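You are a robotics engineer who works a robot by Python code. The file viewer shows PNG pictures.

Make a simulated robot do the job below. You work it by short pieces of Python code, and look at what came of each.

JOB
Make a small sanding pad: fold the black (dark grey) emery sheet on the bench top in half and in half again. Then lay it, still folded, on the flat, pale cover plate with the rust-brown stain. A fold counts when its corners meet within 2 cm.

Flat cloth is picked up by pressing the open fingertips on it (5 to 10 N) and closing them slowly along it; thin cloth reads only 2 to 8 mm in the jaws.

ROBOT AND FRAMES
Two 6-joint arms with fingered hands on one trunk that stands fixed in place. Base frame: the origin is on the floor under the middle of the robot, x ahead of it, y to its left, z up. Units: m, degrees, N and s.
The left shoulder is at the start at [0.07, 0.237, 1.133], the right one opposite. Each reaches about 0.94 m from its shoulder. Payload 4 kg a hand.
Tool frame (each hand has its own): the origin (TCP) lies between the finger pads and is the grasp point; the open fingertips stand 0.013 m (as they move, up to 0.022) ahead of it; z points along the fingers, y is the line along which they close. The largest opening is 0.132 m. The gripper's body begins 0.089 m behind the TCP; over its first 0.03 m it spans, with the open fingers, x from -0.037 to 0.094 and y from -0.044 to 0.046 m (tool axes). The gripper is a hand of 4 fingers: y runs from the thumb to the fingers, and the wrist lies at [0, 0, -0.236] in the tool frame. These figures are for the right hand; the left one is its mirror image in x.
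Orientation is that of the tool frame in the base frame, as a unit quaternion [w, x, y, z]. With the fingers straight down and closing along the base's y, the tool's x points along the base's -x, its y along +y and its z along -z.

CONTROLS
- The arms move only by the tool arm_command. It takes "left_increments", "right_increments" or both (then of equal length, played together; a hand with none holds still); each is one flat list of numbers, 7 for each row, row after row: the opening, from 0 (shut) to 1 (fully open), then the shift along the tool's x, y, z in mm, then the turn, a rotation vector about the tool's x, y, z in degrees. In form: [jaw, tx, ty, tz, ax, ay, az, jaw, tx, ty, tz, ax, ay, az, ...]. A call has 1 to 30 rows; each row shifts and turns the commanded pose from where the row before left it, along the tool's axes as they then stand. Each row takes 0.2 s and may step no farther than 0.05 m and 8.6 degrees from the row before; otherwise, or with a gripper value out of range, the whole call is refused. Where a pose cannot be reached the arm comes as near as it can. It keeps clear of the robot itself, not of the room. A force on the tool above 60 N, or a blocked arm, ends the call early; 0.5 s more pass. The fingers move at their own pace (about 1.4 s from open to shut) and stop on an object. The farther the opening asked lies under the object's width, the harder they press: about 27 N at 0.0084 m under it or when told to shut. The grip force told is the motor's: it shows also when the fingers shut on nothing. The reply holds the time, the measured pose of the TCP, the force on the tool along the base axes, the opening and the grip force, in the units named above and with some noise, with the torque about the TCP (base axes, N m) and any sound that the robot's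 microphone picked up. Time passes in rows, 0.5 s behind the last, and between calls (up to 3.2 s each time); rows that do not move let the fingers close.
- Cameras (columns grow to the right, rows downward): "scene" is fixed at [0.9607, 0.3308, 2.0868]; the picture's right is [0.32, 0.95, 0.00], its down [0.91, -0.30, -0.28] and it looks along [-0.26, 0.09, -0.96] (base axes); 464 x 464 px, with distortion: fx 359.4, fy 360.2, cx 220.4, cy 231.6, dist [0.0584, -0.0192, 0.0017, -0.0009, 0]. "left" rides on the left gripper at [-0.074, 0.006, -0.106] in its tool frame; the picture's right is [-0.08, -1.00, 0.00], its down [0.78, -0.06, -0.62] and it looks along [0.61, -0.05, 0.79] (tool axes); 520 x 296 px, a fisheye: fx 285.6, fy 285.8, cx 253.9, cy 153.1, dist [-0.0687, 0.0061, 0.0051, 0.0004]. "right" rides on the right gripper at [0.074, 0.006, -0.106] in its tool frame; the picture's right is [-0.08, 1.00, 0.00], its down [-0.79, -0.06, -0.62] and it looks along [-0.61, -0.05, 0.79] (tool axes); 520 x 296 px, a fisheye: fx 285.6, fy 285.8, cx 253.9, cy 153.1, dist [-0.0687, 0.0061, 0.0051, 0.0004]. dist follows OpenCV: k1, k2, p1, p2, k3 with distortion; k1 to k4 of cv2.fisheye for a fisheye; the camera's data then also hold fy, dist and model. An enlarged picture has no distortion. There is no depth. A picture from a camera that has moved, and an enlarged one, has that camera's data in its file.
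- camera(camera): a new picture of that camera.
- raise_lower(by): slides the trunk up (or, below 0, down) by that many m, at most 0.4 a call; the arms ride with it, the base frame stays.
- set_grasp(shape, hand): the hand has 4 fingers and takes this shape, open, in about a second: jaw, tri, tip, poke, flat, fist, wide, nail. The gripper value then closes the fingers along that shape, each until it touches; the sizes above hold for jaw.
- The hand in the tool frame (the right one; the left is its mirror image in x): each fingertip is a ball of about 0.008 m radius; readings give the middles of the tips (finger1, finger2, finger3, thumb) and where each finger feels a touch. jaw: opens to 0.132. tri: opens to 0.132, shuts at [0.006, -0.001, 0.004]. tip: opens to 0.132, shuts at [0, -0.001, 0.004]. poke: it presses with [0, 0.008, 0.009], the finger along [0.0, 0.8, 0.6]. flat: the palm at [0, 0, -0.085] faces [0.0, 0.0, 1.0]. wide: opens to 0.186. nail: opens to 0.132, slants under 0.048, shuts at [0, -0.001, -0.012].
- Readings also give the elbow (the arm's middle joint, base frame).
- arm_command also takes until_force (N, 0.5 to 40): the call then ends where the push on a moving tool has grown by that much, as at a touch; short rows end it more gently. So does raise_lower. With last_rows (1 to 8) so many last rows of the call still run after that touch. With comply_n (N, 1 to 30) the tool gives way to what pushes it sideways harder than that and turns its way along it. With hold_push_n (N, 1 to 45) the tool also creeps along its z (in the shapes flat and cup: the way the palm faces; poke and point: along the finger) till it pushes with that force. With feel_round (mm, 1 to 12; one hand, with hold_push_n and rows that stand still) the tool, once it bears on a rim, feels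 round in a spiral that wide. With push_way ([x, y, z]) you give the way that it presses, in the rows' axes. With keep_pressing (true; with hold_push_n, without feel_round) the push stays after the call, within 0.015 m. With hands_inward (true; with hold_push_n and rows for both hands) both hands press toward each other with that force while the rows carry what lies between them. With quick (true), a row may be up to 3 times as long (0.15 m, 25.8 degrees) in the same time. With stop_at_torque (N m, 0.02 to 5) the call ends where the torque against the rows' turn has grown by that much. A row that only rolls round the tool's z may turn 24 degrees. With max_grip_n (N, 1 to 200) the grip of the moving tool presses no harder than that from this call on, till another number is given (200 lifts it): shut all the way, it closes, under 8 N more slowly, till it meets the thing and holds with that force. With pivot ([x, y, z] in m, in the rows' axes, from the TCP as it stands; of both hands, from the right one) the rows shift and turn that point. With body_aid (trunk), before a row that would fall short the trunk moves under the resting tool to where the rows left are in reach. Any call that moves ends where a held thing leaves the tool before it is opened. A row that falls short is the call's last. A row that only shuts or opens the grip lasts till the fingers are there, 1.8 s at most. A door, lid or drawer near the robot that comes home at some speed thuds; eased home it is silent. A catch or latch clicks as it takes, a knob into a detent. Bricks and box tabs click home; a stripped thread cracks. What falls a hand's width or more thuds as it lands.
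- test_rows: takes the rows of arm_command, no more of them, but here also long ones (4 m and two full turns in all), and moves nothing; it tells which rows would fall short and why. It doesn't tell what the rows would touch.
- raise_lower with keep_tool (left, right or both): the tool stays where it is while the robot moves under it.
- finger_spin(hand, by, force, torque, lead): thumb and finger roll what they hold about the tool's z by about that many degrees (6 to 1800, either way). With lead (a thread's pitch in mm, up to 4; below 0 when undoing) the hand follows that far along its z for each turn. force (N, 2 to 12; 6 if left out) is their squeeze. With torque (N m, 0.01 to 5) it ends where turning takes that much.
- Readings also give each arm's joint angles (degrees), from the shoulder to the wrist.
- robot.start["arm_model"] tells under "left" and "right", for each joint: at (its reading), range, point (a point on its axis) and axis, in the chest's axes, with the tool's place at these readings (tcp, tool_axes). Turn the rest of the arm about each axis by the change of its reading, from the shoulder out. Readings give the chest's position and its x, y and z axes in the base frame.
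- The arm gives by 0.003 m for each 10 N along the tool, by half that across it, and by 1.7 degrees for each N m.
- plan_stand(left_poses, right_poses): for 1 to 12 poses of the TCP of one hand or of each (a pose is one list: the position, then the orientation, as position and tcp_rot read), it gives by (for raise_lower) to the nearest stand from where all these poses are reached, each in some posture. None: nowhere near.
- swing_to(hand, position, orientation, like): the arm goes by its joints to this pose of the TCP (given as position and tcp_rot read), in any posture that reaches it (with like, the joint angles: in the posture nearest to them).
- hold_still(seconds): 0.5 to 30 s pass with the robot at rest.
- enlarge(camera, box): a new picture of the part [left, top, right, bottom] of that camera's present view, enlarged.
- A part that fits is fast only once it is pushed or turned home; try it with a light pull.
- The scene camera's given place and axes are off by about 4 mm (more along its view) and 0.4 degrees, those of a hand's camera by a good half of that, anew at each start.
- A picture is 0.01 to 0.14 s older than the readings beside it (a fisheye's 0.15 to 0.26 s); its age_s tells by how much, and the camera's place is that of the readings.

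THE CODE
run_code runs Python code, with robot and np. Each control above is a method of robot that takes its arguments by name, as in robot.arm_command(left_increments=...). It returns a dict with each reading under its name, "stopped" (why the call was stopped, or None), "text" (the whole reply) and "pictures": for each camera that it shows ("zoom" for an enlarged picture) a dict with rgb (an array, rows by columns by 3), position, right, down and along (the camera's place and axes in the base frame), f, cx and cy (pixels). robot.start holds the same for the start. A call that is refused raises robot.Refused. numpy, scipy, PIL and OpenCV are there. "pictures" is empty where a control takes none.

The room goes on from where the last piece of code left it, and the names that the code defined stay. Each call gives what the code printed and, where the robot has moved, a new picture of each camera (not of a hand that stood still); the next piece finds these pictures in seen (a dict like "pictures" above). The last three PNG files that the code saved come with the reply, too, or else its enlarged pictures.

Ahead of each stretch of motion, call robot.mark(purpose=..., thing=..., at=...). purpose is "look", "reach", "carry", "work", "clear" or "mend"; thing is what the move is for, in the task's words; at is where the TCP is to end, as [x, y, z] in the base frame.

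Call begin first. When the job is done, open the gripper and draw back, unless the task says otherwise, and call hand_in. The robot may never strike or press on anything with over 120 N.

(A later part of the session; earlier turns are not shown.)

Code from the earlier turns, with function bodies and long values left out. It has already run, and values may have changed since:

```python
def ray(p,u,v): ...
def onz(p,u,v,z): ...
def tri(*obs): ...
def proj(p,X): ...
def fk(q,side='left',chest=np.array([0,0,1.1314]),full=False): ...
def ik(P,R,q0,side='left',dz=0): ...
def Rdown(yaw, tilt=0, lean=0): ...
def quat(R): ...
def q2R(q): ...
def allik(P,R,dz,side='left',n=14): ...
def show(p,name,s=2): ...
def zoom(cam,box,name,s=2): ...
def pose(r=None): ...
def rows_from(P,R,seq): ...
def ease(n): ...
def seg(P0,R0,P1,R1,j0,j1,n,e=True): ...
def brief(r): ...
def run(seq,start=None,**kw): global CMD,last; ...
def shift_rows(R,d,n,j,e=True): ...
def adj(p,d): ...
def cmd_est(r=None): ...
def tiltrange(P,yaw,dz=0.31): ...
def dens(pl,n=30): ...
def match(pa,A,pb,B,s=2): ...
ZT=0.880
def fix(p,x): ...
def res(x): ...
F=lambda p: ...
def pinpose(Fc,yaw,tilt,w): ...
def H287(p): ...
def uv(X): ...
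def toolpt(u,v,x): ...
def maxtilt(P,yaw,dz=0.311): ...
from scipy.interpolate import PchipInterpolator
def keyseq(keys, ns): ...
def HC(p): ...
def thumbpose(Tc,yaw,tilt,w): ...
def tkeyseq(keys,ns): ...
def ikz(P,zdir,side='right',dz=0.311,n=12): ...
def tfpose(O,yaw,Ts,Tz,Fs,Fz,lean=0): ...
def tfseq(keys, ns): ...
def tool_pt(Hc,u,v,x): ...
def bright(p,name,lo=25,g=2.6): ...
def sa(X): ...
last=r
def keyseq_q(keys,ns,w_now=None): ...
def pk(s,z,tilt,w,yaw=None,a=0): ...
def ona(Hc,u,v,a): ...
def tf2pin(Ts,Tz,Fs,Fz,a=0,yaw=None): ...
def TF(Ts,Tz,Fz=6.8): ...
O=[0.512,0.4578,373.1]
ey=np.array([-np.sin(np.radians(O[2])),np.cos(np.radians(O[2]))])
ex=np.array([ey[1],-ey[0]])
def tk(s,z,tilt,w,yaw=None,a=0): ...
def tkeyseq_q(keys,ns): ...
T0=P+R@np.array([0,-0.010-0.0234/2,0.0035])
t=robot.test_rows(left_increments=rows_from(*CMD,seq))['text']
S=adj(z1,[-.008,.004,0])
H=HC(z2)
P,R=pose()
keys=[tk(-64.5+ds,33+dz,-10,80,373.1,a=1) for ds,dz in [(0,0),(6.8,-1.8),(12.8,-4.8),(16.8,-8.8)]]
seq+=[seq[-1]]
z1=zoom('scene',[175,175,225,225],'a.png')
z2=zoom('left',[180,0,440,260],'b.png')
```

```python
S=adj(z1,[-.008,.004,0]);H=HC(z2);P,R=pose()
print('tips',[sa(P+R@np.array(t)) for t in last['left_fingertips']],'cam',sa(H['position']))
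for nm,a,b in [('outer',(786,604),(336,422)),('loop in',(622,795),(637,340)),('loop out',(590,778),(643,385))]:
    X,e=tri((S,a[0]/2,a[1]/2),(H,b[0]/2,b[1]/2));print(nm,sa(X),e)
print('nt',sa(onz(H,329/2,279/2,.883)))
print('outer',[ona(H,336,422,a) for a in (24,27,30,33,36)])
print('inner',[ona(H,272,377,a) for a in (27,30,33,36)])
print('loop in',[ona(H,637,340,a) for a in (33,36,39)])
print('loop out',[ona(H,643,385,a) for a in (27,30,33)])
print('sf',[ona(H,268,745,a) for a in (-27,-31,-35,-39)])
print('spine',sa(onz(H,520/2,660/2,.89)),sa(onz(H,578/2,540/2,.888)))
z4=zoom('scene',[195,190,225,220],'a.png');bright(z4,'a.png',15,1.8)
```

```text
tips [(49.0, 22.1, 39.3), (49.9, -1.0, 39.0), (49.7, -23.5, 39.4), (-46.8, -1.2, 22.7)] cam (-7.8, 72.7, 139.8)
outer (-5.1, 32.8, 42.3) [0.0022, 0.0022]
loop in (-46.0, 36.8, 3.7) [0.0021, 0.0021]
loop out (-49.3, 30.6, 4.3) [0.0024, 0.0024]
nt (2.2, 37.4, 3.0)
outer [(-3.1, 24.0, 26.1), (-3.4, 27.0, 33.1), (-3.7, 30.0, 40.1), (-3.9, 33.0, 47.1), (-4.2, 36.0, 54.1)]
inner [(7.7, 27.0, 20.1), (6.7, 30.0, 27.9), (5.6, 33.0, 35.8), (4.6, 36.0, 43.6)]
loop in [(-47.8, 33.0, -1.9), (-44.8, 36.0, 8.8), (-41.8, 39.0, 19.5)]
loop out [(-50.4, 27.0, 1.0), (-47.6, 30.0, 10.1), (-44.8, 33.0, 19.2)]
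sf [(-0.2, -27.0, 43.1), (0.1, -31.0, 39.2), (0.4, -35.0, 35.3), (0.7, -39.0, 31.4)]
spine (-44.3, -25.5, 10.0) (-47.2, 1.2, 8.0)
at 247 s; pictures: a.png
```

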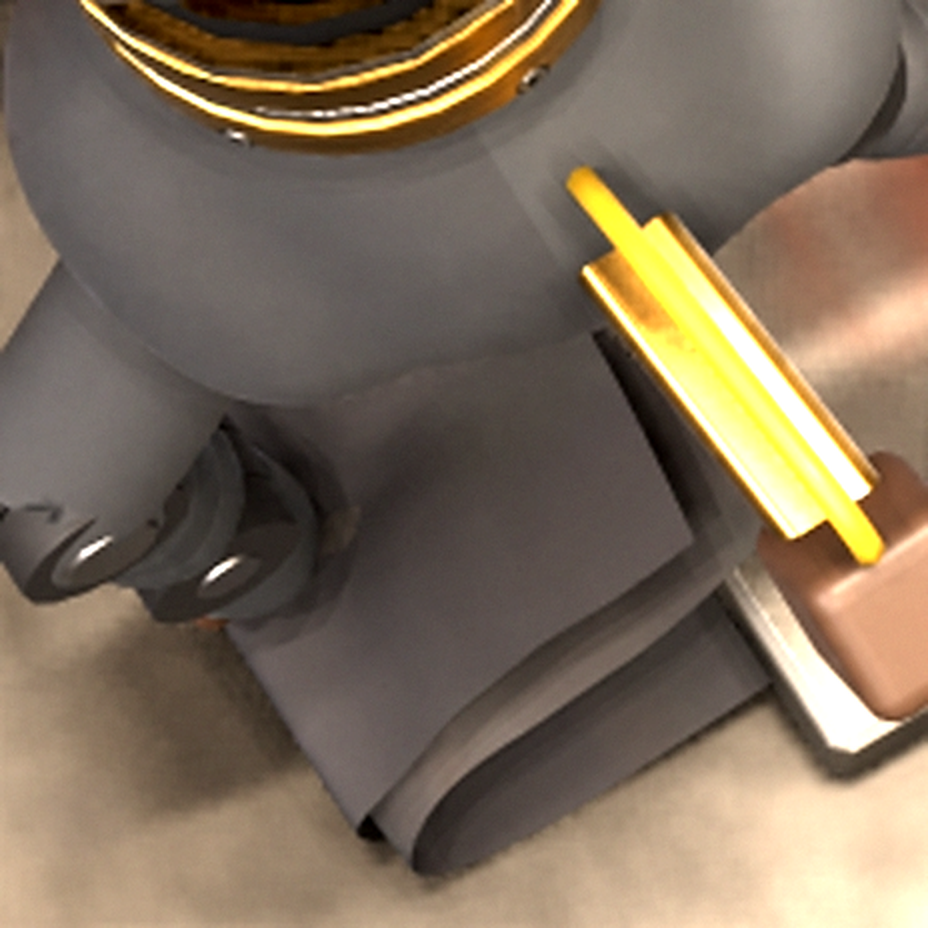

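```python
keys=[tk(-47.7,24.2,-10,80,373.1,a=1),tk(-53,29.5,-10,80,373.1,a=1),tk(-63,37,-10,80,373.1,a=1),tk(-73,52,-11,70,373.1,a=2),tk(-78,70,-13,38,373.1,a=2),tk(-82,73,-15,7,373.1,a=2)]
seq=tkeyseq_q(keys,[2,2,3,4,5]);seq+=[seq[-1]]
for p,Rr,j in seq: print(sa(p+Rr@np.array([0,0.008+j*.066,0.005])),round(j*132,1),end=' | ')
t=robot.test_rows(left_increments=rows_from(*CMD,seq))['text'];print(t)
if t.startswith('every row'):
    robot.mark(purpose='work',thing='emery sheet',at=[float(x) for x in seq[-1][0]])
    r=run(seq,start=CMD)
    z1=zoom('scene',[175,175,225,225],'a.png');bright(z1,'a.png',15,1.6)
    z2=zoom('left',[80,0,340,260],'b.png');bright(z2,'b.png',10,1.8)
```

```text
(47.3, 1.0, 41.6) 80.0 | (43.8, 1.0, 45.0) 80.0 | (38.9, 1.0, 48.5) 80.0 | (33.8, 1.0, 52.5) 80.0 | (29.7, 1.3, 57.5) 80.0 | (20.9, 1.8, 62.5) 74.6 | (13.7, 2.0, 67.3) 70.0 | (5.8, 2.0, 72.0) 63.7 | (-4.0, 2.0, 76.6) 55.2 | (-14.1, 2.0, 79.9) 46.1 | (-23.1, 2.0, 81.1) 38.0 | (-31.7, 2.0, 80.8) 30.3 | (-40.9, 2.0, 80.1) 22.0 | (-49.2, 2.0, 79.2) 14.5 | (-57.2, 2.0, 77.8) 7.0 | (-57.5, 2.0, 78.0) 7.0 | (-57.5, 2.0, 78.0) 7.0 | every row is in reach
left fingertips at the last pose, as now bent (base frame): [[0.539, 0.442, 0.965], [0.517, 0.437, 0.966], [0.494, 0.432, 0.966], [0.538, 0.344, 0.941]]
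t 251.3 stop None P [0.5265, 0.3882, 0.9583] q [-0.021, -0.113, 0.985, 0.127] F [-0.1, -0.3, 0.7] open 0.0094 grip 0.0
  tips [[-0.0229, 0.0098, 0.0039], [0.0002, 0.0105, 0.0043], [0.0227, 0.009, 0.0043], [-0.0004, -0.0097, 0.0021]] joints [17.8, 13.6, 0.0, 88.0, -1.8, -109.2, 98.0]
  | left joints allow a turn about the tool's z of: [270.0, -70.0]
at 251 s; pictures: scene, left, a.png, b.png
```

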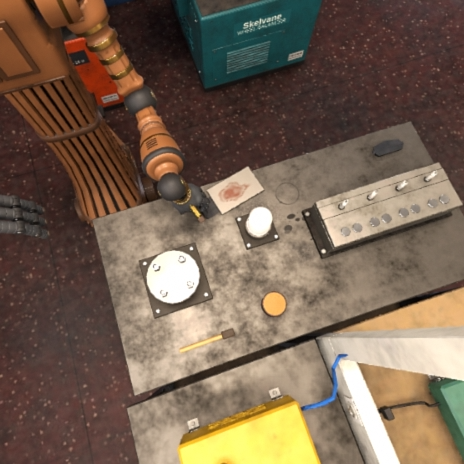

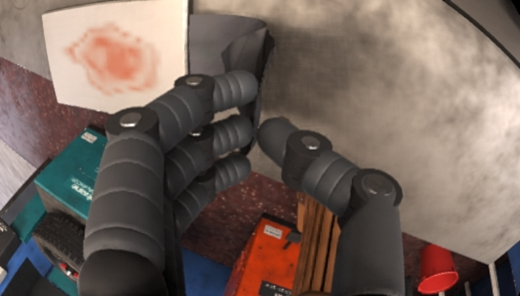

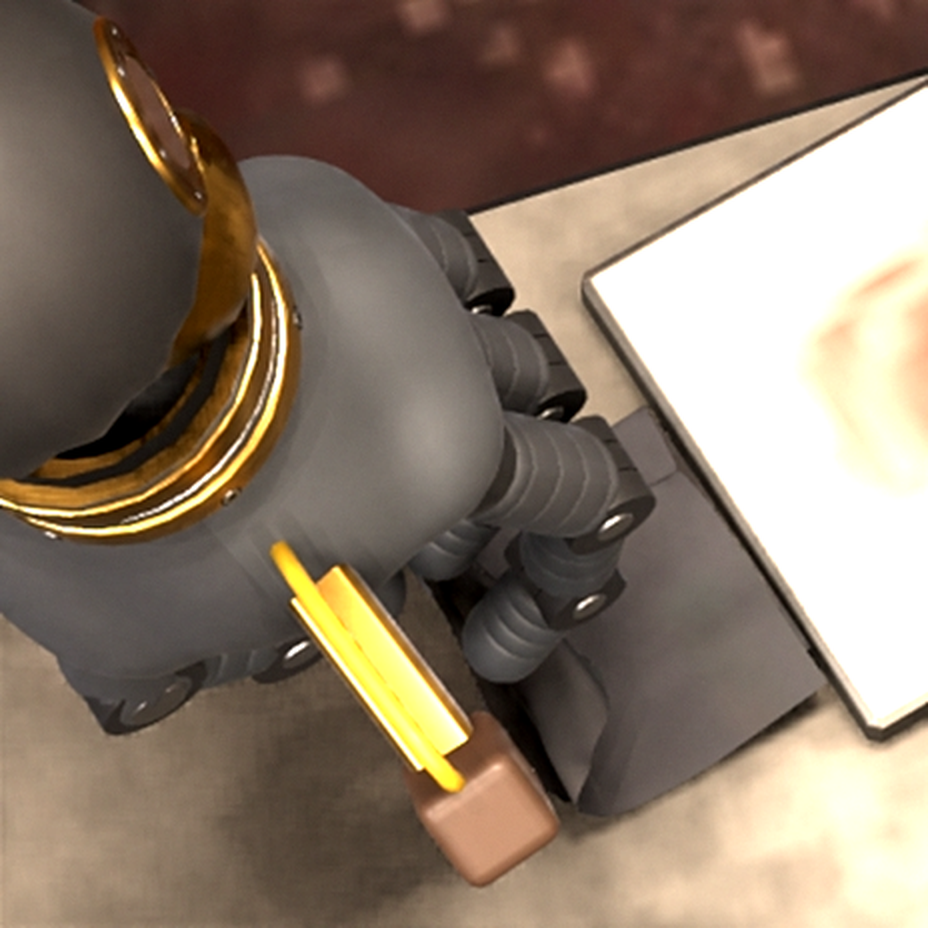

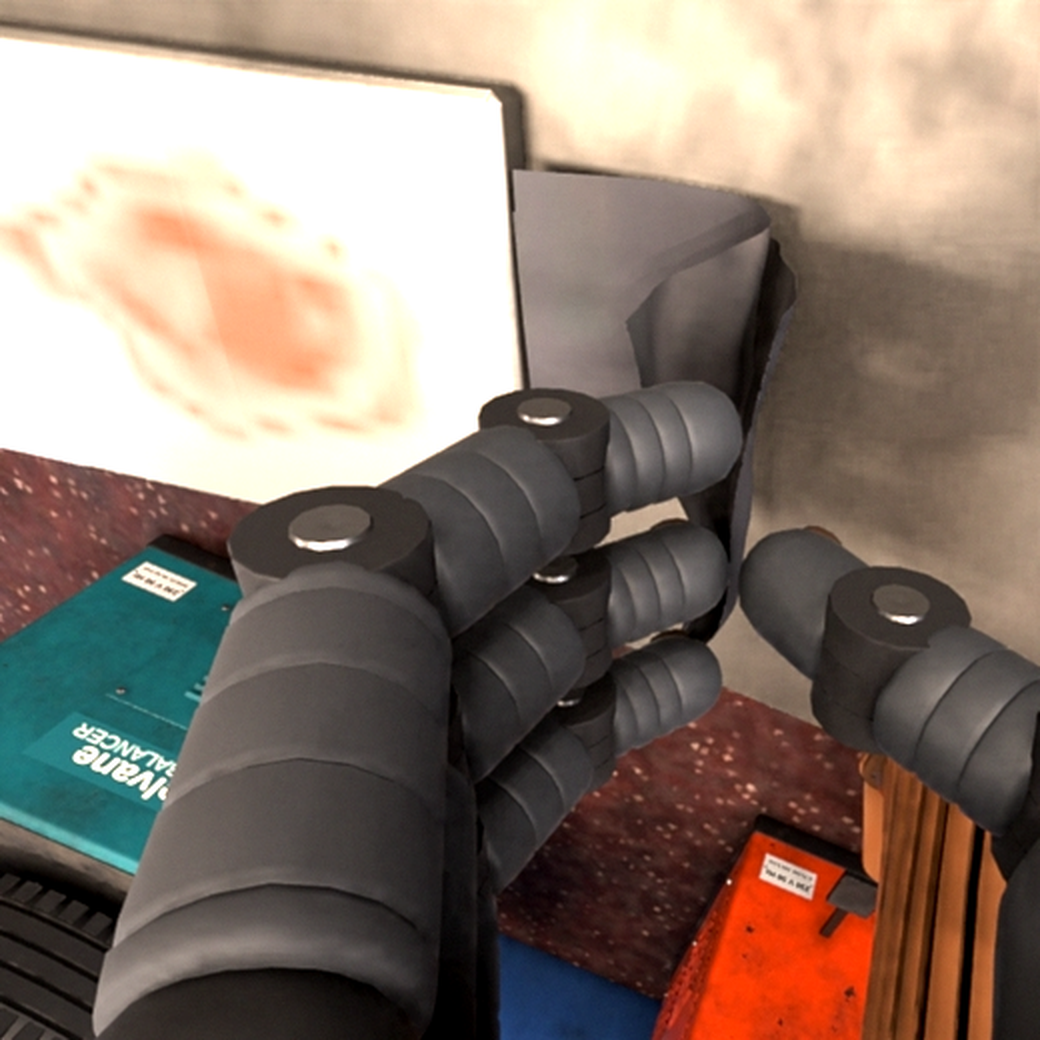

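```python
S=adj(z1,[-.008,.004,0]);H=HC(z2);P,R=pose()
print('tips',[sa(P+R@np.array(t)) for t in last['left_fingertips']],'cam',sa(H['position']))
for nm,a,b in [('inner',(607,703),(627,322)),('loop in',(580,808),(770,218)),('nt',(827,682),(512,170))]:
    X,e=tri((S,a[0]/2,a[1]/2),(H,b[0]/2,b[1]/2));print(nm,sa(X),e)
print('nt',[sa(onz(H,512/2,170/2,z)) for z in (.883,.887,.89)],sa(onz(S,827/2,682/2,.885)),'sn',sa(onz(S,648/2,406/2,.884)))
print('wall',sa(onz(H,526/2,165/2,.8805)),sa(onz(H,504/2,100/2,.888)),sa(onz(S,862/2,735/2,.881)),sa(onz(S,582/2,295/2,.881)))
print('outer',[ona(H,797,295,a) for a in (27,30,33,36)])
print('inner',[ona(H,627,322,a) for a in (27,30,33,36)])
print('loop in',[ona(H,770,218,a) for a in (33,36,39)])
print('outer edge',ona(H,752,450,3),ona(H,735,590,-25),ona(H,705,643,-33))
print('finger front',sa(onz(H,726/2,575/2,0.958)),sa(onz(H,741/2,575/2,0.953)))
```

```text
tips [(-60.6, 21.2, 76.7), (-59.8, -1.9, 76.8), (-61.3, -24.4, 76.7), (-79.9, -1.3, 73.8)] cam (-87.0, 74.2, 182.2)
inner (-52.8, 45.1, 91.2) [0.0041, 0.0041]
loop in (-52.4, 35.5, 3.7) [0.0022, 0.0022]
nt (-2.2, 40.8, 14.4) [0.0025, 0.0025]
nt [(4.7, 35.8, 3.0), (2.6, 36.6, 7.0), (1.1, 37.3, 10.0)] (-1.2, 40.5, 5.0) sn (-1.0, -26.0, 4.0)
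wall (2.7, 36.6, 0.5) (2.7, 48.8, 8.0) (-0.4, 51.9, 1.0) (0.6, -53.5, 1.0)
outer [(-61.5, 27.0, 25.8), (-63.1, 30.0, 35.7), (-64.7, 33.0, 45.7), (-66.4, 36.0, 55.6)]
inner [(-39.2, 27.0, 53.3), (-42.2, 30.0, 61.5), (-45.3, 33.0, 69.7), (-48.3, 36.0, 77.9)]
loop in [(-49.7, 33.0, -0.9), (-52.4, 36.0, 12.4), (-55.2, 39.0, 25.8)]
outer edge (-59.2, 3.0, 41.2) (-59.7, -25.0, 46.8) (-56.5, -33.0, 55.5)
finger front (-64.4, 0.3, 78.0) (-65.7, -2.7, 73.0)
at 251 s; pictures: none, as the robot has not moved
```

```python
P,R=CMD;F0=P+R@np.array([0,0.008+0.007/2,0.005]);print(sa(F0))
pts=[(-57.5,78,-15),(-76,71,-15),(-81,53,-15),(-62.6,50.9,-15),(-49.3,46.4,-15),(-36.8,40.7,-3),(-28,32,10),(-26,22.5,21),(-26,12.5,28)]
keys=[pk(s,z,t,7,373.1,a=2) for s,z,t in pts]
seq=keyseq_q(keys,[3,3,3,2,3,3,3,4]);seq+=[seq[-1]]
t=robot.test_rows(left_increments=rows_from(*CMD,seq))['text'];print(t)
if t.startswith('every row'):
    robot.mark(purpose='work',thing='emery sheet',at=[float(x) for x in seq[-1][0]])
    r=run(seq,start=CMD)
    z1=zoom('scene',[175,175,225,225],'a.png');bright(z1,'a.png',15,1.6)
    z2=zoom('left',[130,0,370,240],'b.png');bright(z2,'b.png',10,1.8)
```

```text
(-57.5, 2.0, 78.0)
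every row is in reach
left fingertips at the last pose, as now bent (base frame): [[0.54, 0.438, 0.892], [0.517, 0.433, 0.892], [0.495, 0.427, 0.893], [0.521, 0.416, 0.903]]
t 256.8 stop None P [0.5184, 0.4244, 0.9028] q [0.024, -0.111, 0.964, -0.239] F [0.2, -2.8, 5.3] open 0.0057 grip 0.0
  tips [[-0.0235, 0.0099, 0.0047], [0.0005, 0.0101, 0.0043], [0.0239, 0.0098, 0.0053], [-0.0002, -0.0129, 0.0036]] joints [13.6, 35.0, 0.0, 67.8, 61.9, -85.9, 88.4]
  | left_touch: [[-0.0233, 0.0345, -0.0056], -, -, -]
  | left joints allow a turn about the tool's z of: [260.0, -80.0]
at 257 s; pictures: scene, left, a.png, b.png
```

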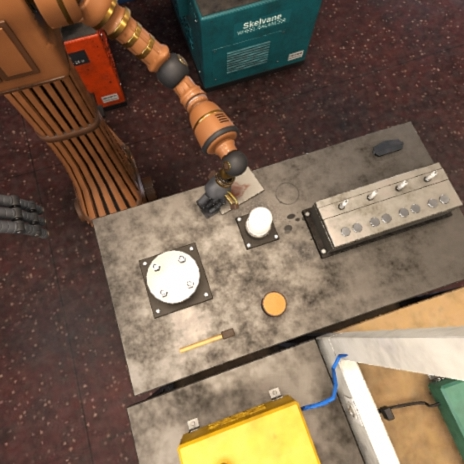

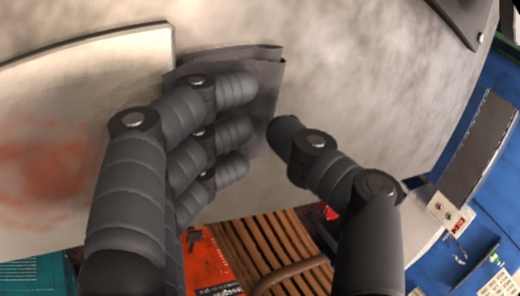

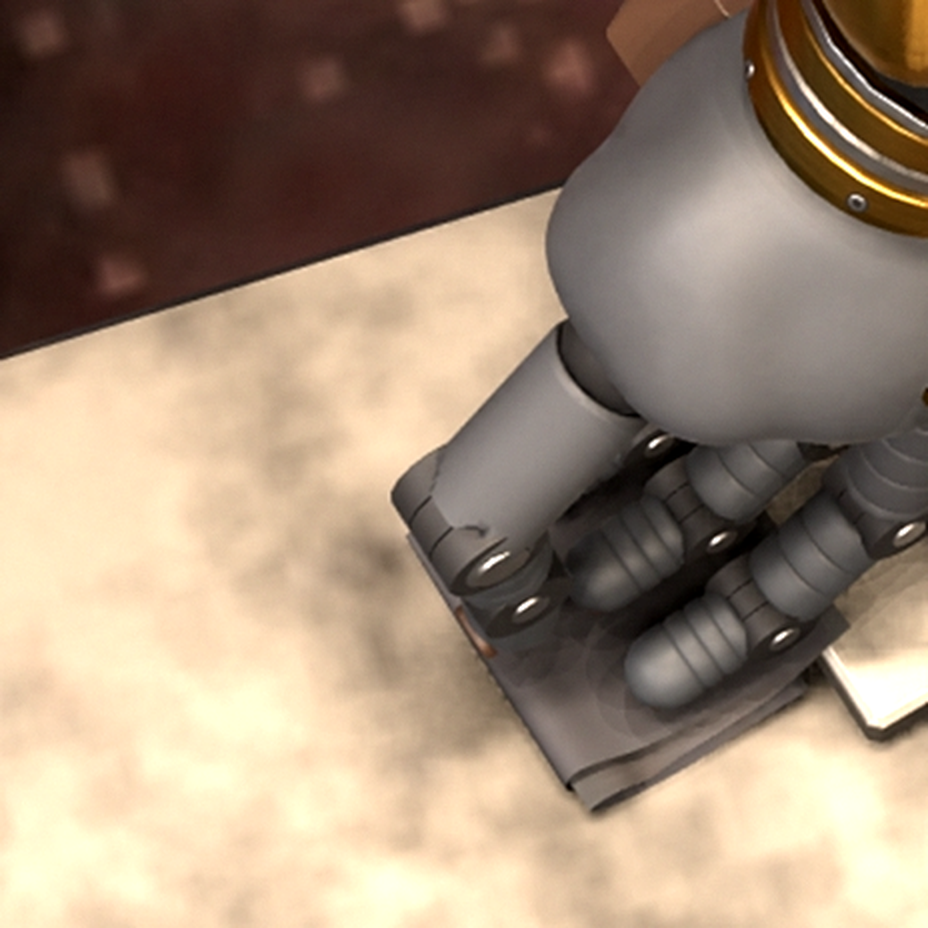

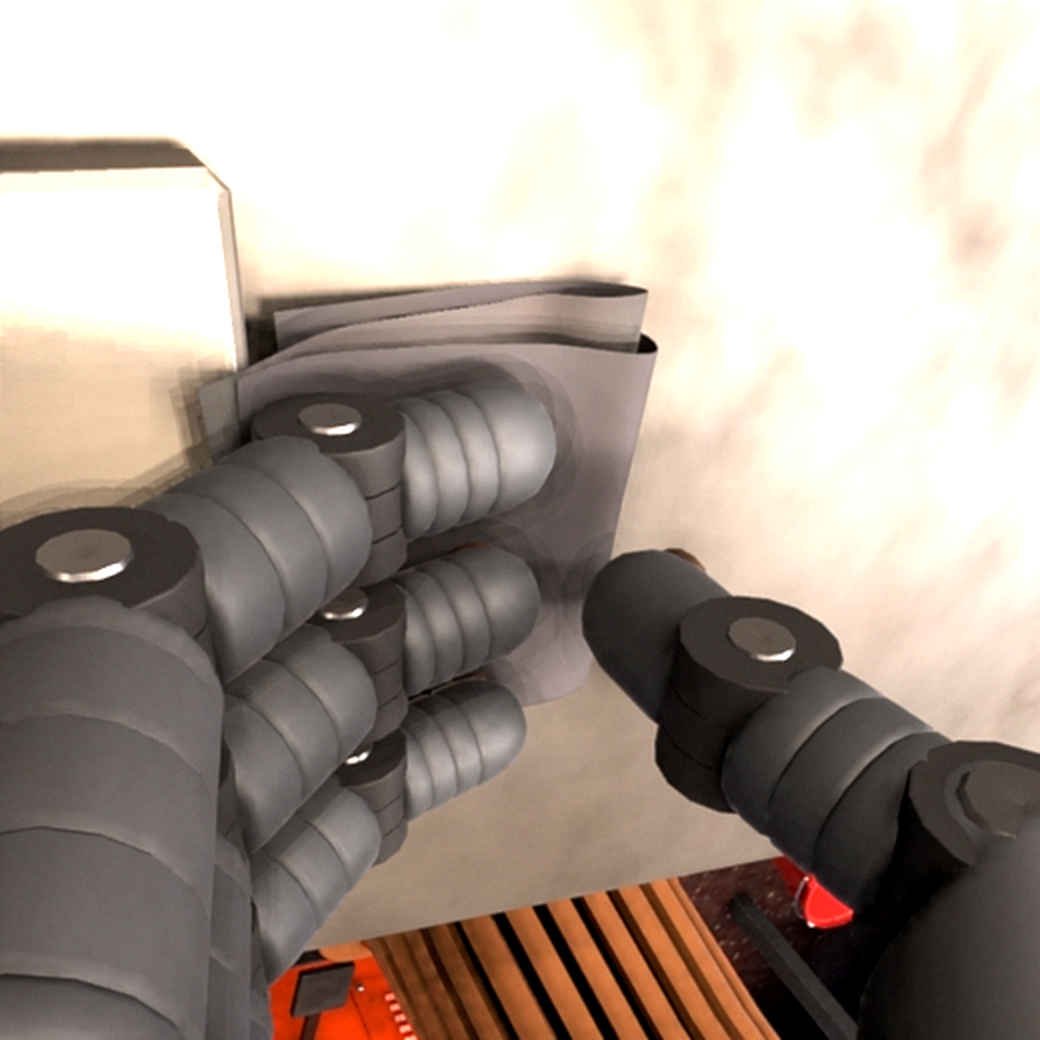

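```python
print(O, ey, ex)
print(CMD)
print(last['text'])
z1=zoom('scene',[175,175,225,225],'z1.png')
hp=robot.camera(camera='left')['pictures']['left']
from PIL import Image
Image.fromarray(hp['rgb']).resize((1040,592),Image.LANCZOS).save('h.png')
```

```text
[0.512, 0.4578, 373.1] [-0.2267  0.974 ] [0.974  0.2267]
(array([0.5216, 0.4253, 0.9023]), array([[-0.974 , -0.2001,  0.1064],
       [-0.2267,  0.86  , -0.4573],
       [ 0.    , -0.4695, -0.8829]]))
time_s: 256.8
left_position: [0.5184, 0.4244, 0.9028]
left_tcp_rot: [0.024, -0.111, 0.964, -0.239]
left_contact_force: [0.2, -2.8, 5.3]
left_ft_torque: [0.13, 0.03, -0.02]
left_opening: 0.0057
left_gripper_force: 0.0
left_shape: jaw
left_fingertips: [[-0.0235, 0.0099, 0.0047], [0.0005, 0.0101, 0.0043], [0.0239, 0.0098, 0.0053], [-0.0002, -0.0129, 0.0036]]
left_touch: [[-0.0233, 0.0345, -0.0056], -, -, -]
left_joint angles: [13.6, 35.0, 0.0, 67.8, 61.9, -85.9, 88.4]
left_elbow: [0.1698, 0.441, 1.165]
right_position: [0.6657, 0.02, 1.4753]
right_tcp_rot: [0.0, 0.0, 1.0, 0.0]
right_contact_force: [0.0, 0.3, -0.4]
right_ft_torque: [-0.02, -0.01, 0.02]
right_opening: 0.1317
right_gripper_force: 0.1
right_shape: jaw
right_fingertips: [[0.0232, 0.0738, 0.0055], [0.0001, 0.0745, 0.0057], [-0.0231, 0.0732, 0.0052], [-0.0001, -0.0749, 0.0037]]
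right_joint angles: [112.2, -21.5, 0.0, 3.8, 8.7, -114.3, -66.3]
right_elbow: [0.3683, -0.1042, 1.5993]
left joints allow a turn about the tool's z of: [260.0, -80.0]
trunk travel left (down, up): [-0.926, 0.014]
chest position: [-0.0007, -0.0012, 1.4445]
chest axes: [[1.0, 0.0003, 0.0001], [-0.0003, 1.0, 0.0006], [-0.0001, -0.0006, 1.0]]
at 257 s; pictures: z1.png, h.png
```

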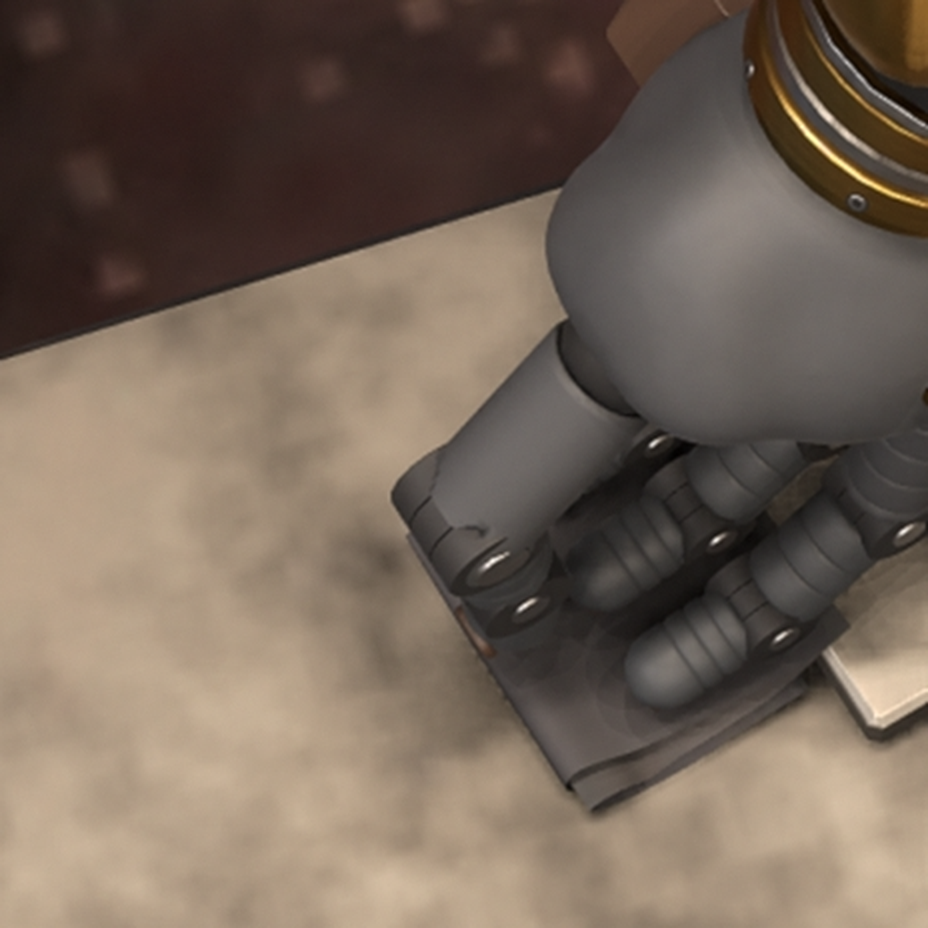

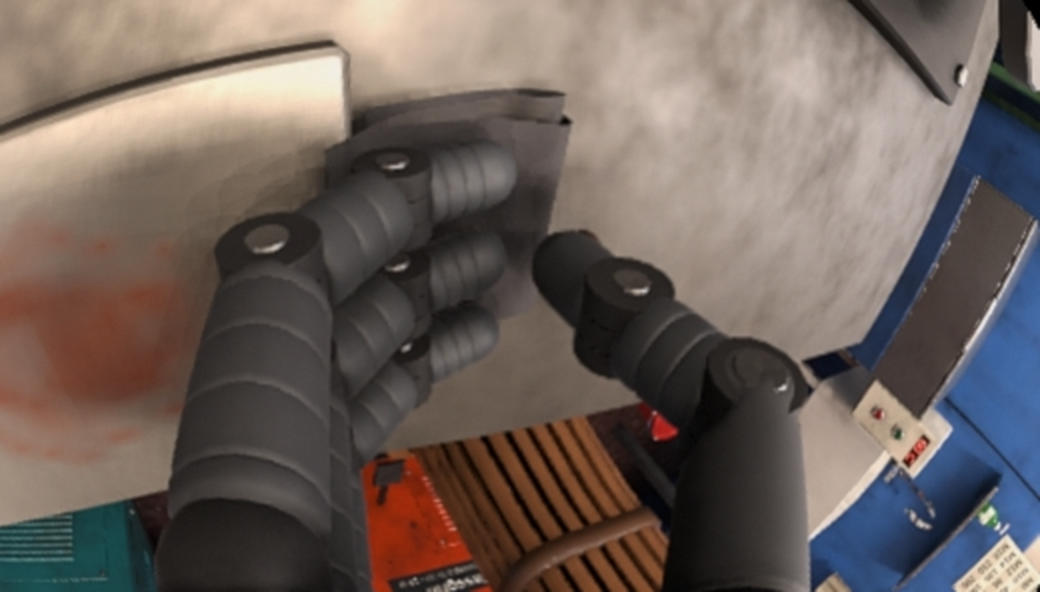

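```python
z2=zoom('left',[150,10,300,110],'z2.png');bright(z2,'z2b.png')
z3=zoom('scene',[200,200,226,226],'z3.png');bright(z3,'z3.png',lo=20,g=2.0)
print(z2['rgb'].shape,z3['rgb'].shape)
```

```text
(520, 520, 3) (464, 464, 3)
at 257 s; pictures: z2.png, z2b.png, z3.png
```

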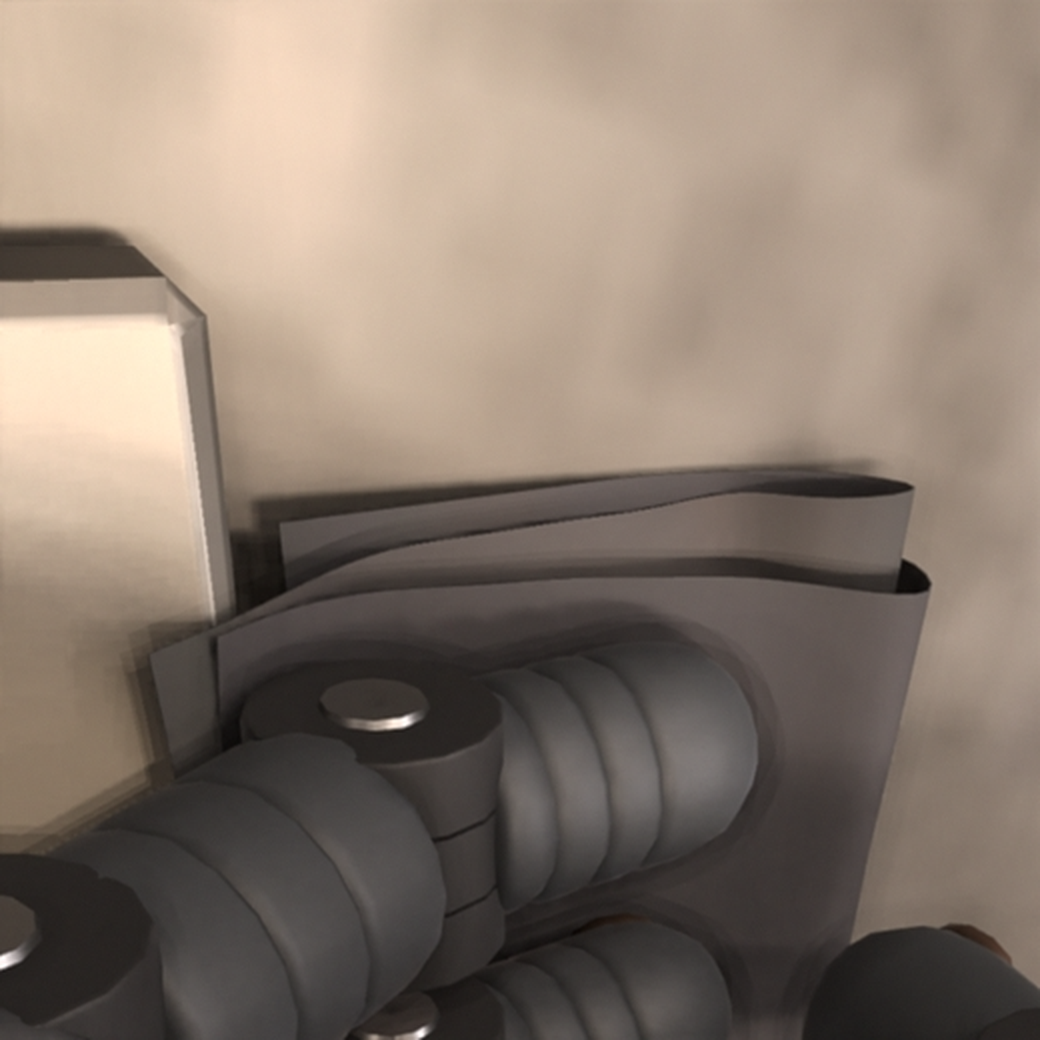

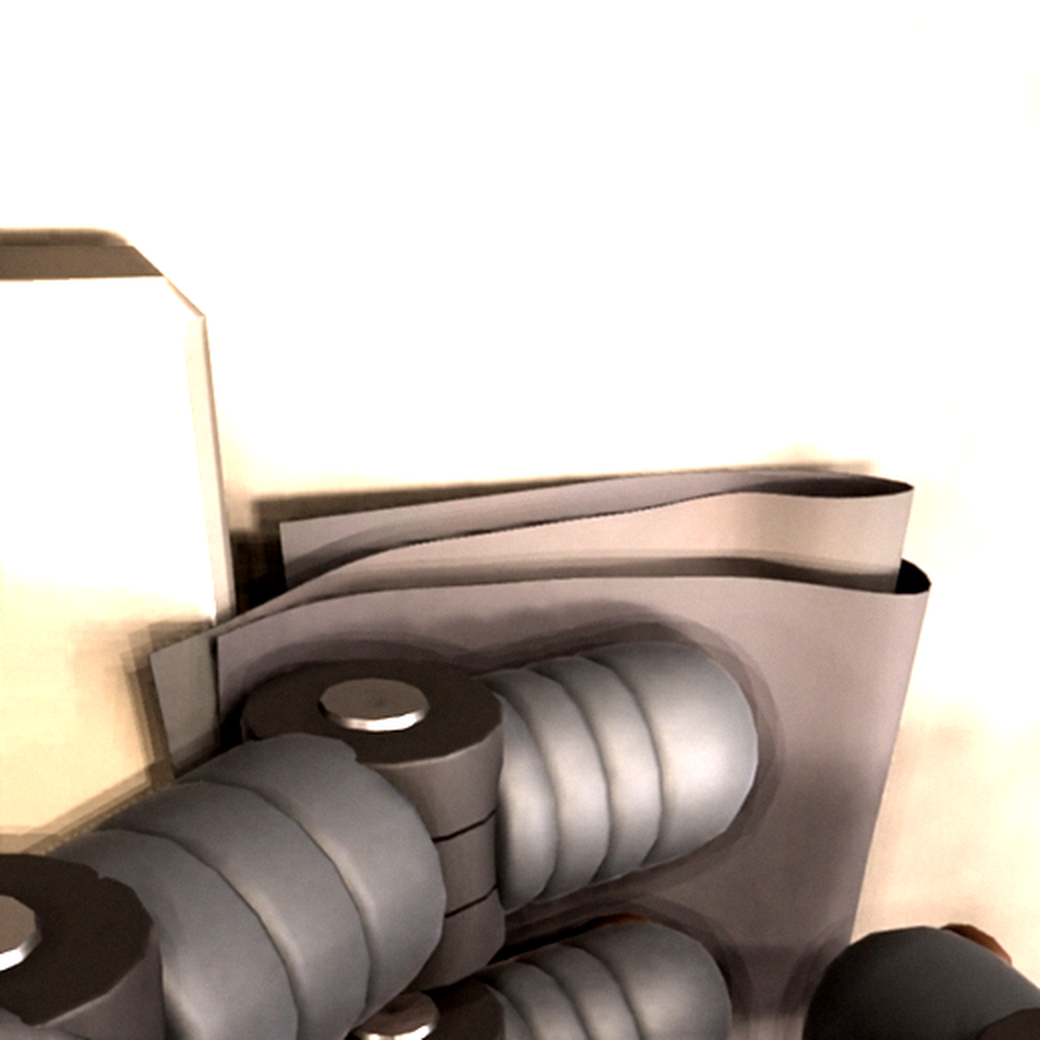

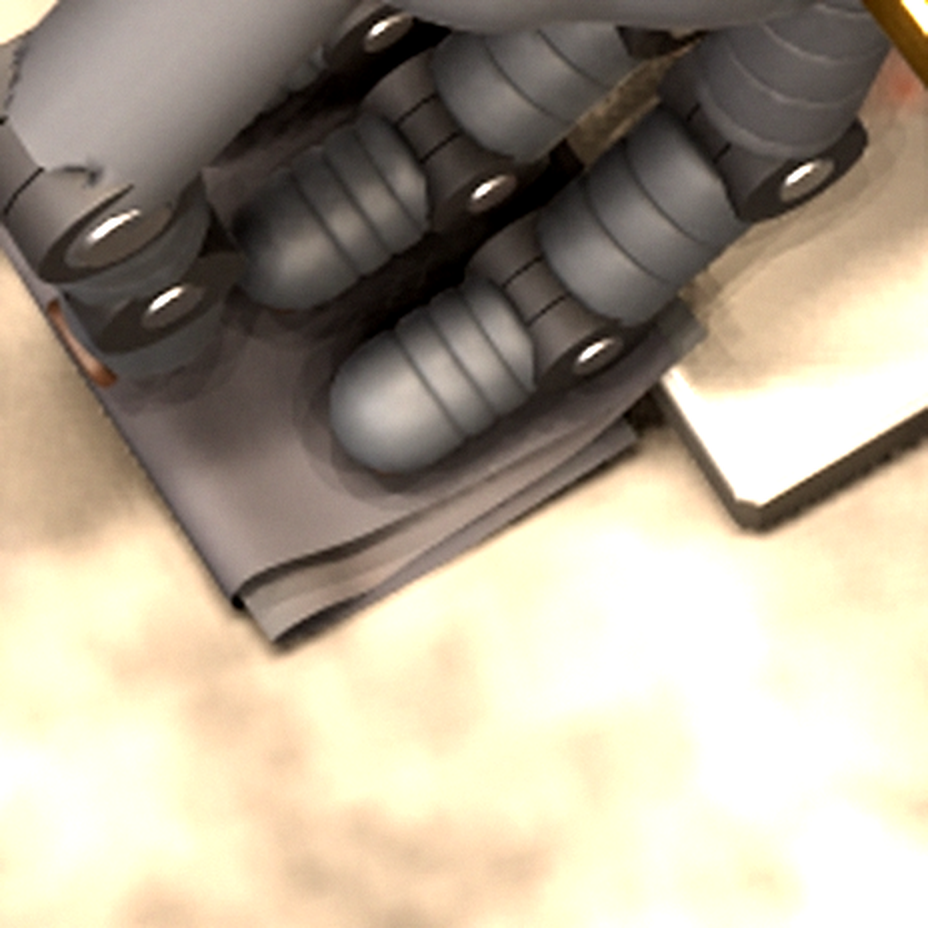

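```python
H=HC(z2);S=adj(z3,[-.008,.004,0])
for n,h,s_ in [('base inner',(280,522),(637,437)),('flap inner',(150,655),(708,325)),('spine inner',(913,488),(275,642)),('spine outer',(930,585),(233,598)),('plateC top',(168,280),(755,510))]:
    X,e=tri((H,h[0]/2,h[1]/2),(S,s_[0]/2,s_[1]/2));print(n,sa(X),e)
for n,h in [('base inner',(280,522)),('flap inner',(150,655)),('flap outer',(218,637)),('spine inner',(913,488)),('spine outer',(930,585)),('spine outer low',(905,560)),('spine mid',(852,935))]:
    print(n,[sa(onz(H,h[0]/2,h[1]/2,ZT+z/1000)) for z in (2,5,8,11)])
for n,h in [('base inner',(637,437)),('flap inner',(708,325)),('spine inner',(275,642)),('spine outer',(233,598)),('plateC',(755,510))]:
    print(n,[sa(onz(S,h[0]/2,h[1]/2,ZT+z/1000)) for z in (2,8)])
P,R=pose()
for t in last['left_fingertips']: print(sa(P+R@np.array(t)))
print(sa(P+R@np.array([-0.0233,0.0345,-0.0056])))
z4=zoom('left',[190,60,310,180],'z4.png');bright(z4,'z4.png')
```

```text
base inner (-4.4, 37.4, 4.3) [0.0021, 0.0021]
flap inner (7.0, 35.3, 19.3) [0.0016, 0.0016]
spine inner (-52.3, 36.4, 4.1) [0.0025, 0.0025]
spine outer (-53.8, 29.9, 6.3) [0.0027, 0.0027]
plateC top (1.7, 51.9, 5.3) [0.0025, 0.0025]
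base inner [(-4.9, 34.4, 2.0), (-4.1, 35.4, 5.0), (-3.4, 36.5, 8.0), (-2.6, 37.5, 11.0)]
flap inner [(4.3, 26.5, 2.0), (4.9, 27.8, 5.0), (5.4, 29.0, 8.0), (5.9, 30.3, 11.0)]
flap outer [(-0.2, 27.2, 2.0), (0.5, 28.5, 5.0), (1.1, 29.7, 8.0), (1.8, 30.9, 11.0)]
spine inner [(-54.1, 33.0, 2.0), (-52.0, 34.1, 5.0), (-49.9, 35.2, 8.0), (-47.8, 36.3, 11.0)]
spine outer [(-57.1, 25.2, 2.0), (-54.9, 26.5, 5.0), (-52.7, 27.8, 8.0), (-50.6, 29.0, 11.0)]
spine outer low [(-54.3, 27.5, 2.0), (-52.2, 28.7, 5.0), (-50.1, 29.9, 8.0), (-48.0, 31.1, 11.0)]
spine mid [(-54.5, -7.2, 2.0), (-52.3, -5.0, 5.0), (-50.2, -2.8, 8.0), (-48.1, -0.7, 11.0)]
base inner [(-4.3, 38.9, 2.0), (-5.4, 40.7, 8.0)]
flap inner [(9.8, 31.6, 2.0), (8.6, 33.4, 8.0)]
spine inner [(-52.2, 38.4, 2.0), (-53.1, 40.2, 8.0)]
spine outer [(-53.6, 31.4, 2.0), (-54.4, 33.2, 8.0)]
plateC [(2.6, 53.5, 2.0), (1.5, 55.2, 8.0)]
(-27.4, 22.1, 13.9)
(-27.1, -1.9, 14.3)
(-27.8, -25.3, 13.7)
(-47.1, -1.1, 25.6)
(-0.9, 21.9, 11.5)
at 257 s; pictures: z4.png
```

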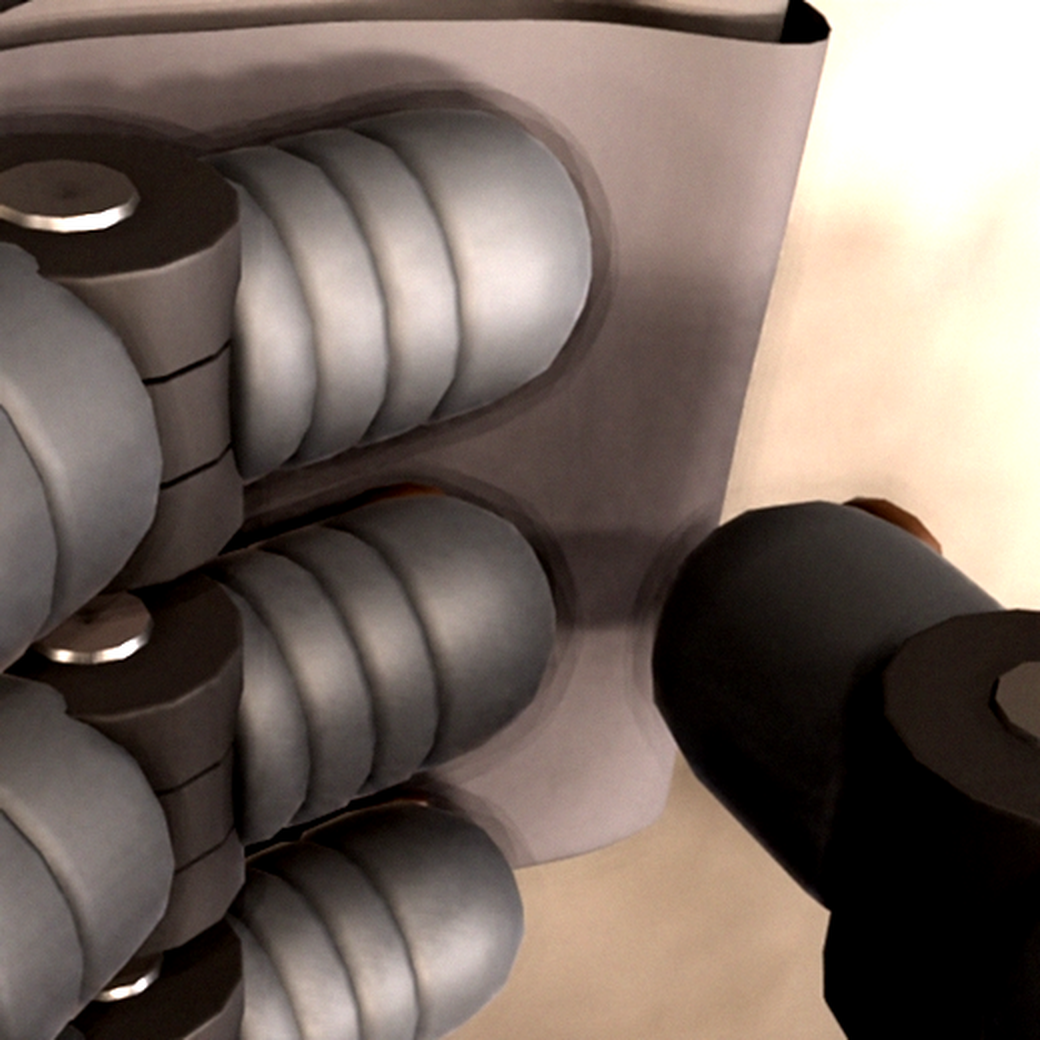

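```python
keys=[pk(-26,12.5,28,7,373.1,2),pk(-27.5,10.8,22,7,373.1,2),pk(-34.5,9.8,20,7,373.1,3.5)]
seq=keyseq_q(keys,[3,5])
robot.mark(purpose='work',thing='emery sheet',at=[float(x) for x in seq[-1][0]])
r=run(seq,start=CMD)
z2=zoom('left',[150,10,320,130],'z2.png');bright(z2,'z2.png',lo=25,g=2.2)
z3=zoom('scene',[190,190,226,226],'z3.png');bright(z3,'z3.png',lo=20,g=2.0)
P,R=pose()
for t in last['left_fingertips']: print(sa(P+R@np.array(t)))
```

```text
t 258.9 stop None P [0.5226, 0.4173, 0.8983] q [0.015, -0.113, 0.978, -0.174] F [-1.0, 1.5, 4.7] open 0.0079 grip 0.0
  tips [[-0.0232, 0.0118, 0.0053], [0.0005, 0.0117, 0.0052], [0.0237, 0.0117, 0.0052], [-0.0002, -0.0129, 0.0036]] joints [13.6, 31.9, 0.0, 72.3, 50.9, -87.9, 93.2]
  | left joints allow a turn about the tool's z of: [260.0, -70.0]
(-32.6, 24.3, 9.0)
(-32.6, 0.6, 9.4)
(-32.6, -22.6, 9.6)
(-55.2, 1.4, 19.4)
at 259 s; pictures: scene, left, z2.png, z3.png
```

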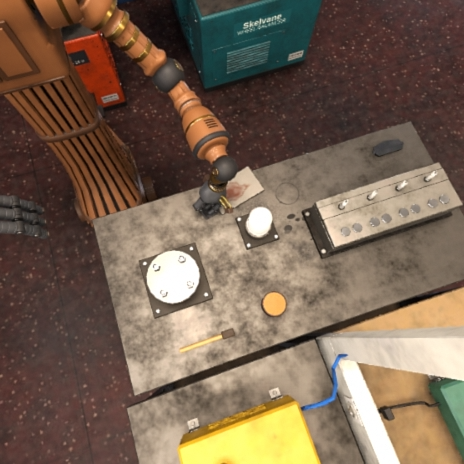

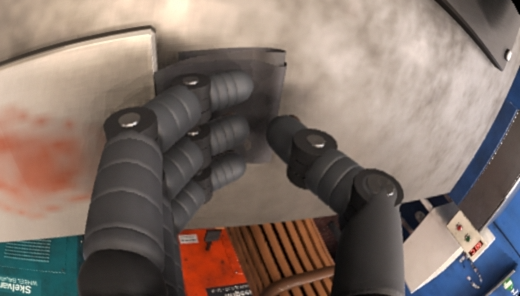

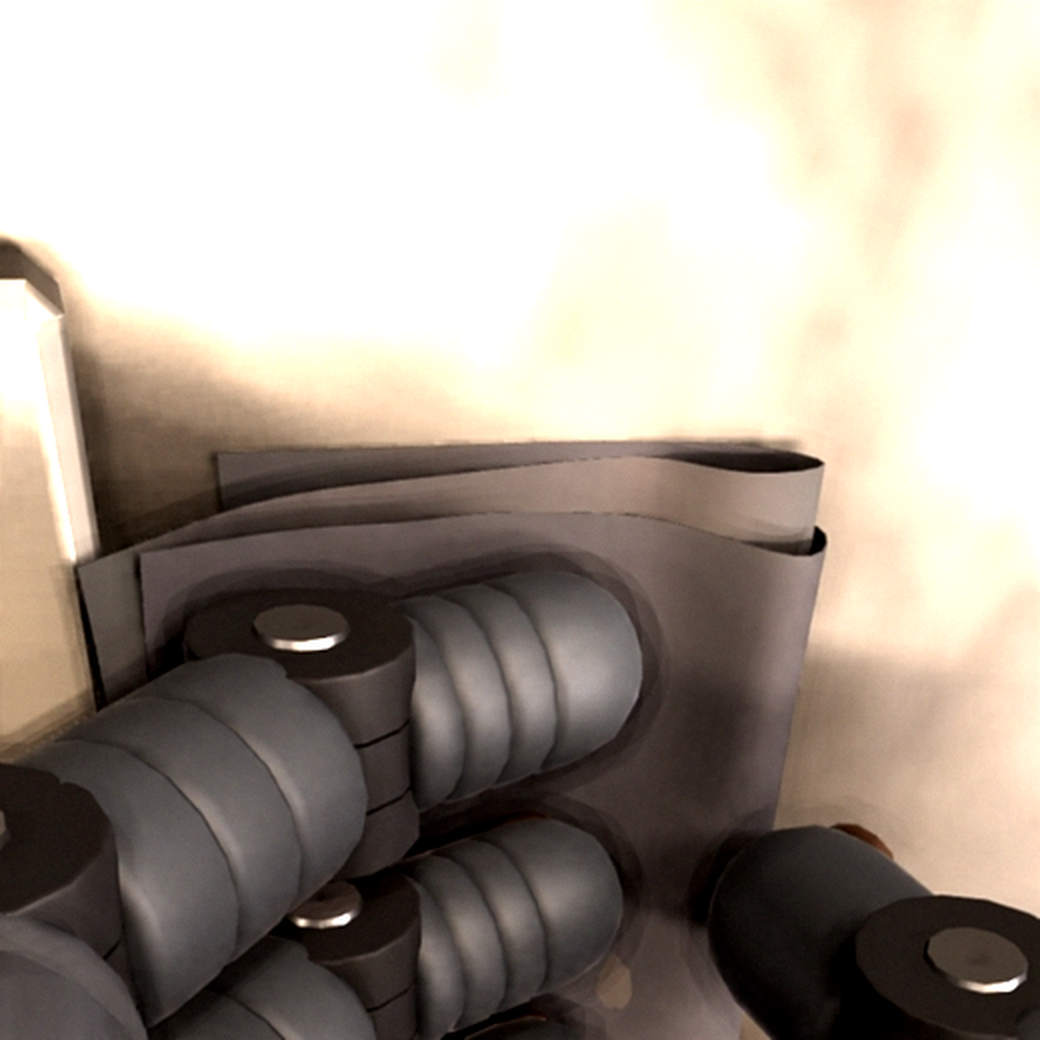

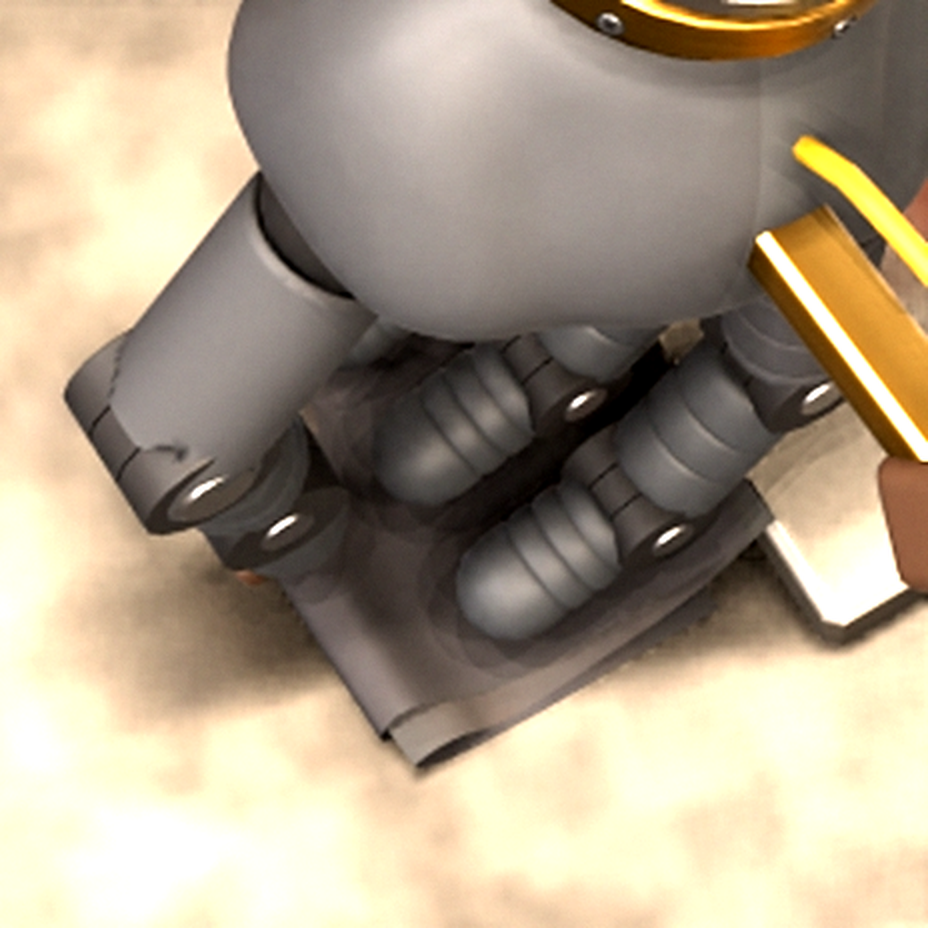

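```python
H=HC(z2);S=adj(z3,[-.008,.004,0])
for n,h,s_ in [('base inner',(218,453),(712,617)),('flap inner',(78,567),(772,520)),('spine inner',(825,463),(420,765)),('spine outer',(826,540),(383,735))]:
    X,e=tri((H,h[0]/2,h[1]/2),(S,s_[0]/2,s_[1]/2));print(n,sa(X),e)
for n,h in [('base inner',(218,453)),('flap inner',(78,567)),('flap outer',(140,553)),('spine inner',(825,463)),('spine outer',(826,540)),('spine mid',(775,825)),('plate edge',(97,560))]:
    print(n,[sa(onz(H,h[0]/2,h[1]/2,ZT+z/1000)) for z in (0,2,5,8,11)])
z4=zoom('left',[180,80,310,190],'z4.png');bright(z4,'z4.png',lo=20,g=2.6)
z5=zoom('left',[235,30,305,100],'z5.png');bright(z5,'z5.png',lo=20,g=2.0)
```

```text
base inner (-8.4, 37.3, -10.1) [0.0019, 0.0019]
flap inner (3.0, 35.9, 9.4) [0.0016, 0.0016]
spine inner (-55.8, 38.7, 2.5) [0.0017, 0.0017]
spine outer (-57.6, 31.9, 1.6) [0.0018, 0.0018]
base inner [(-7.3, 38.6, 0.0), (-7.1, 39.2, 2.0), (-6.8, 40.2, 5.0), (-6.5, 41.2, 8.0), (-6.2, 42.2, 11.0)]
flap inner [(3.7, 30.6, 0.0), (3.7, 31.4, 2.0), (3.7, 32.6, 5.0), (3.7, 33.8, 8.0), (3.7, 35.0, 11.0)]
flap outer [(-0.9, 31.4, 0.0), (-0.8, 32.2, 2.0), (-0.7, 33.4, 5.0), (-0.5, 34.5, 8.0), (-0.4, 35.7, 11.0)]
spine inner [(-57.3, 36.0, 0.0), (-56.3, 36.7, 2.0), (-54.7, 37.8, 5.0), (-53.1, 38.8, 8.0), (-51.5, 39.9, 11.0)]
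spine outer [(-58.6, 29.3, 0.0), (-57.5, 30.1, 2.0), (-55.9, 31.3, 5.0), (-54.2, 32.5, 8.0), (-52.6, 33.8, 11.0)]
spine mid [(-57.9, 0.2, 0.0), (-56.8, 1.5, 2.0), (-55.2, 3.5, 5.0), (-53.6, 5.5, 8.0), (-51.9, 7.5, 11.0)]
plate edge [(2.3, 31.0, 0.0), (2.3, 31.8, 2.0), (2.3, 33.0, 5.0), (2.4, 34.2, 8.0), (2.4, 35.4, 11.0)]
at 259 s; pictures: z4.png, z5.png
```

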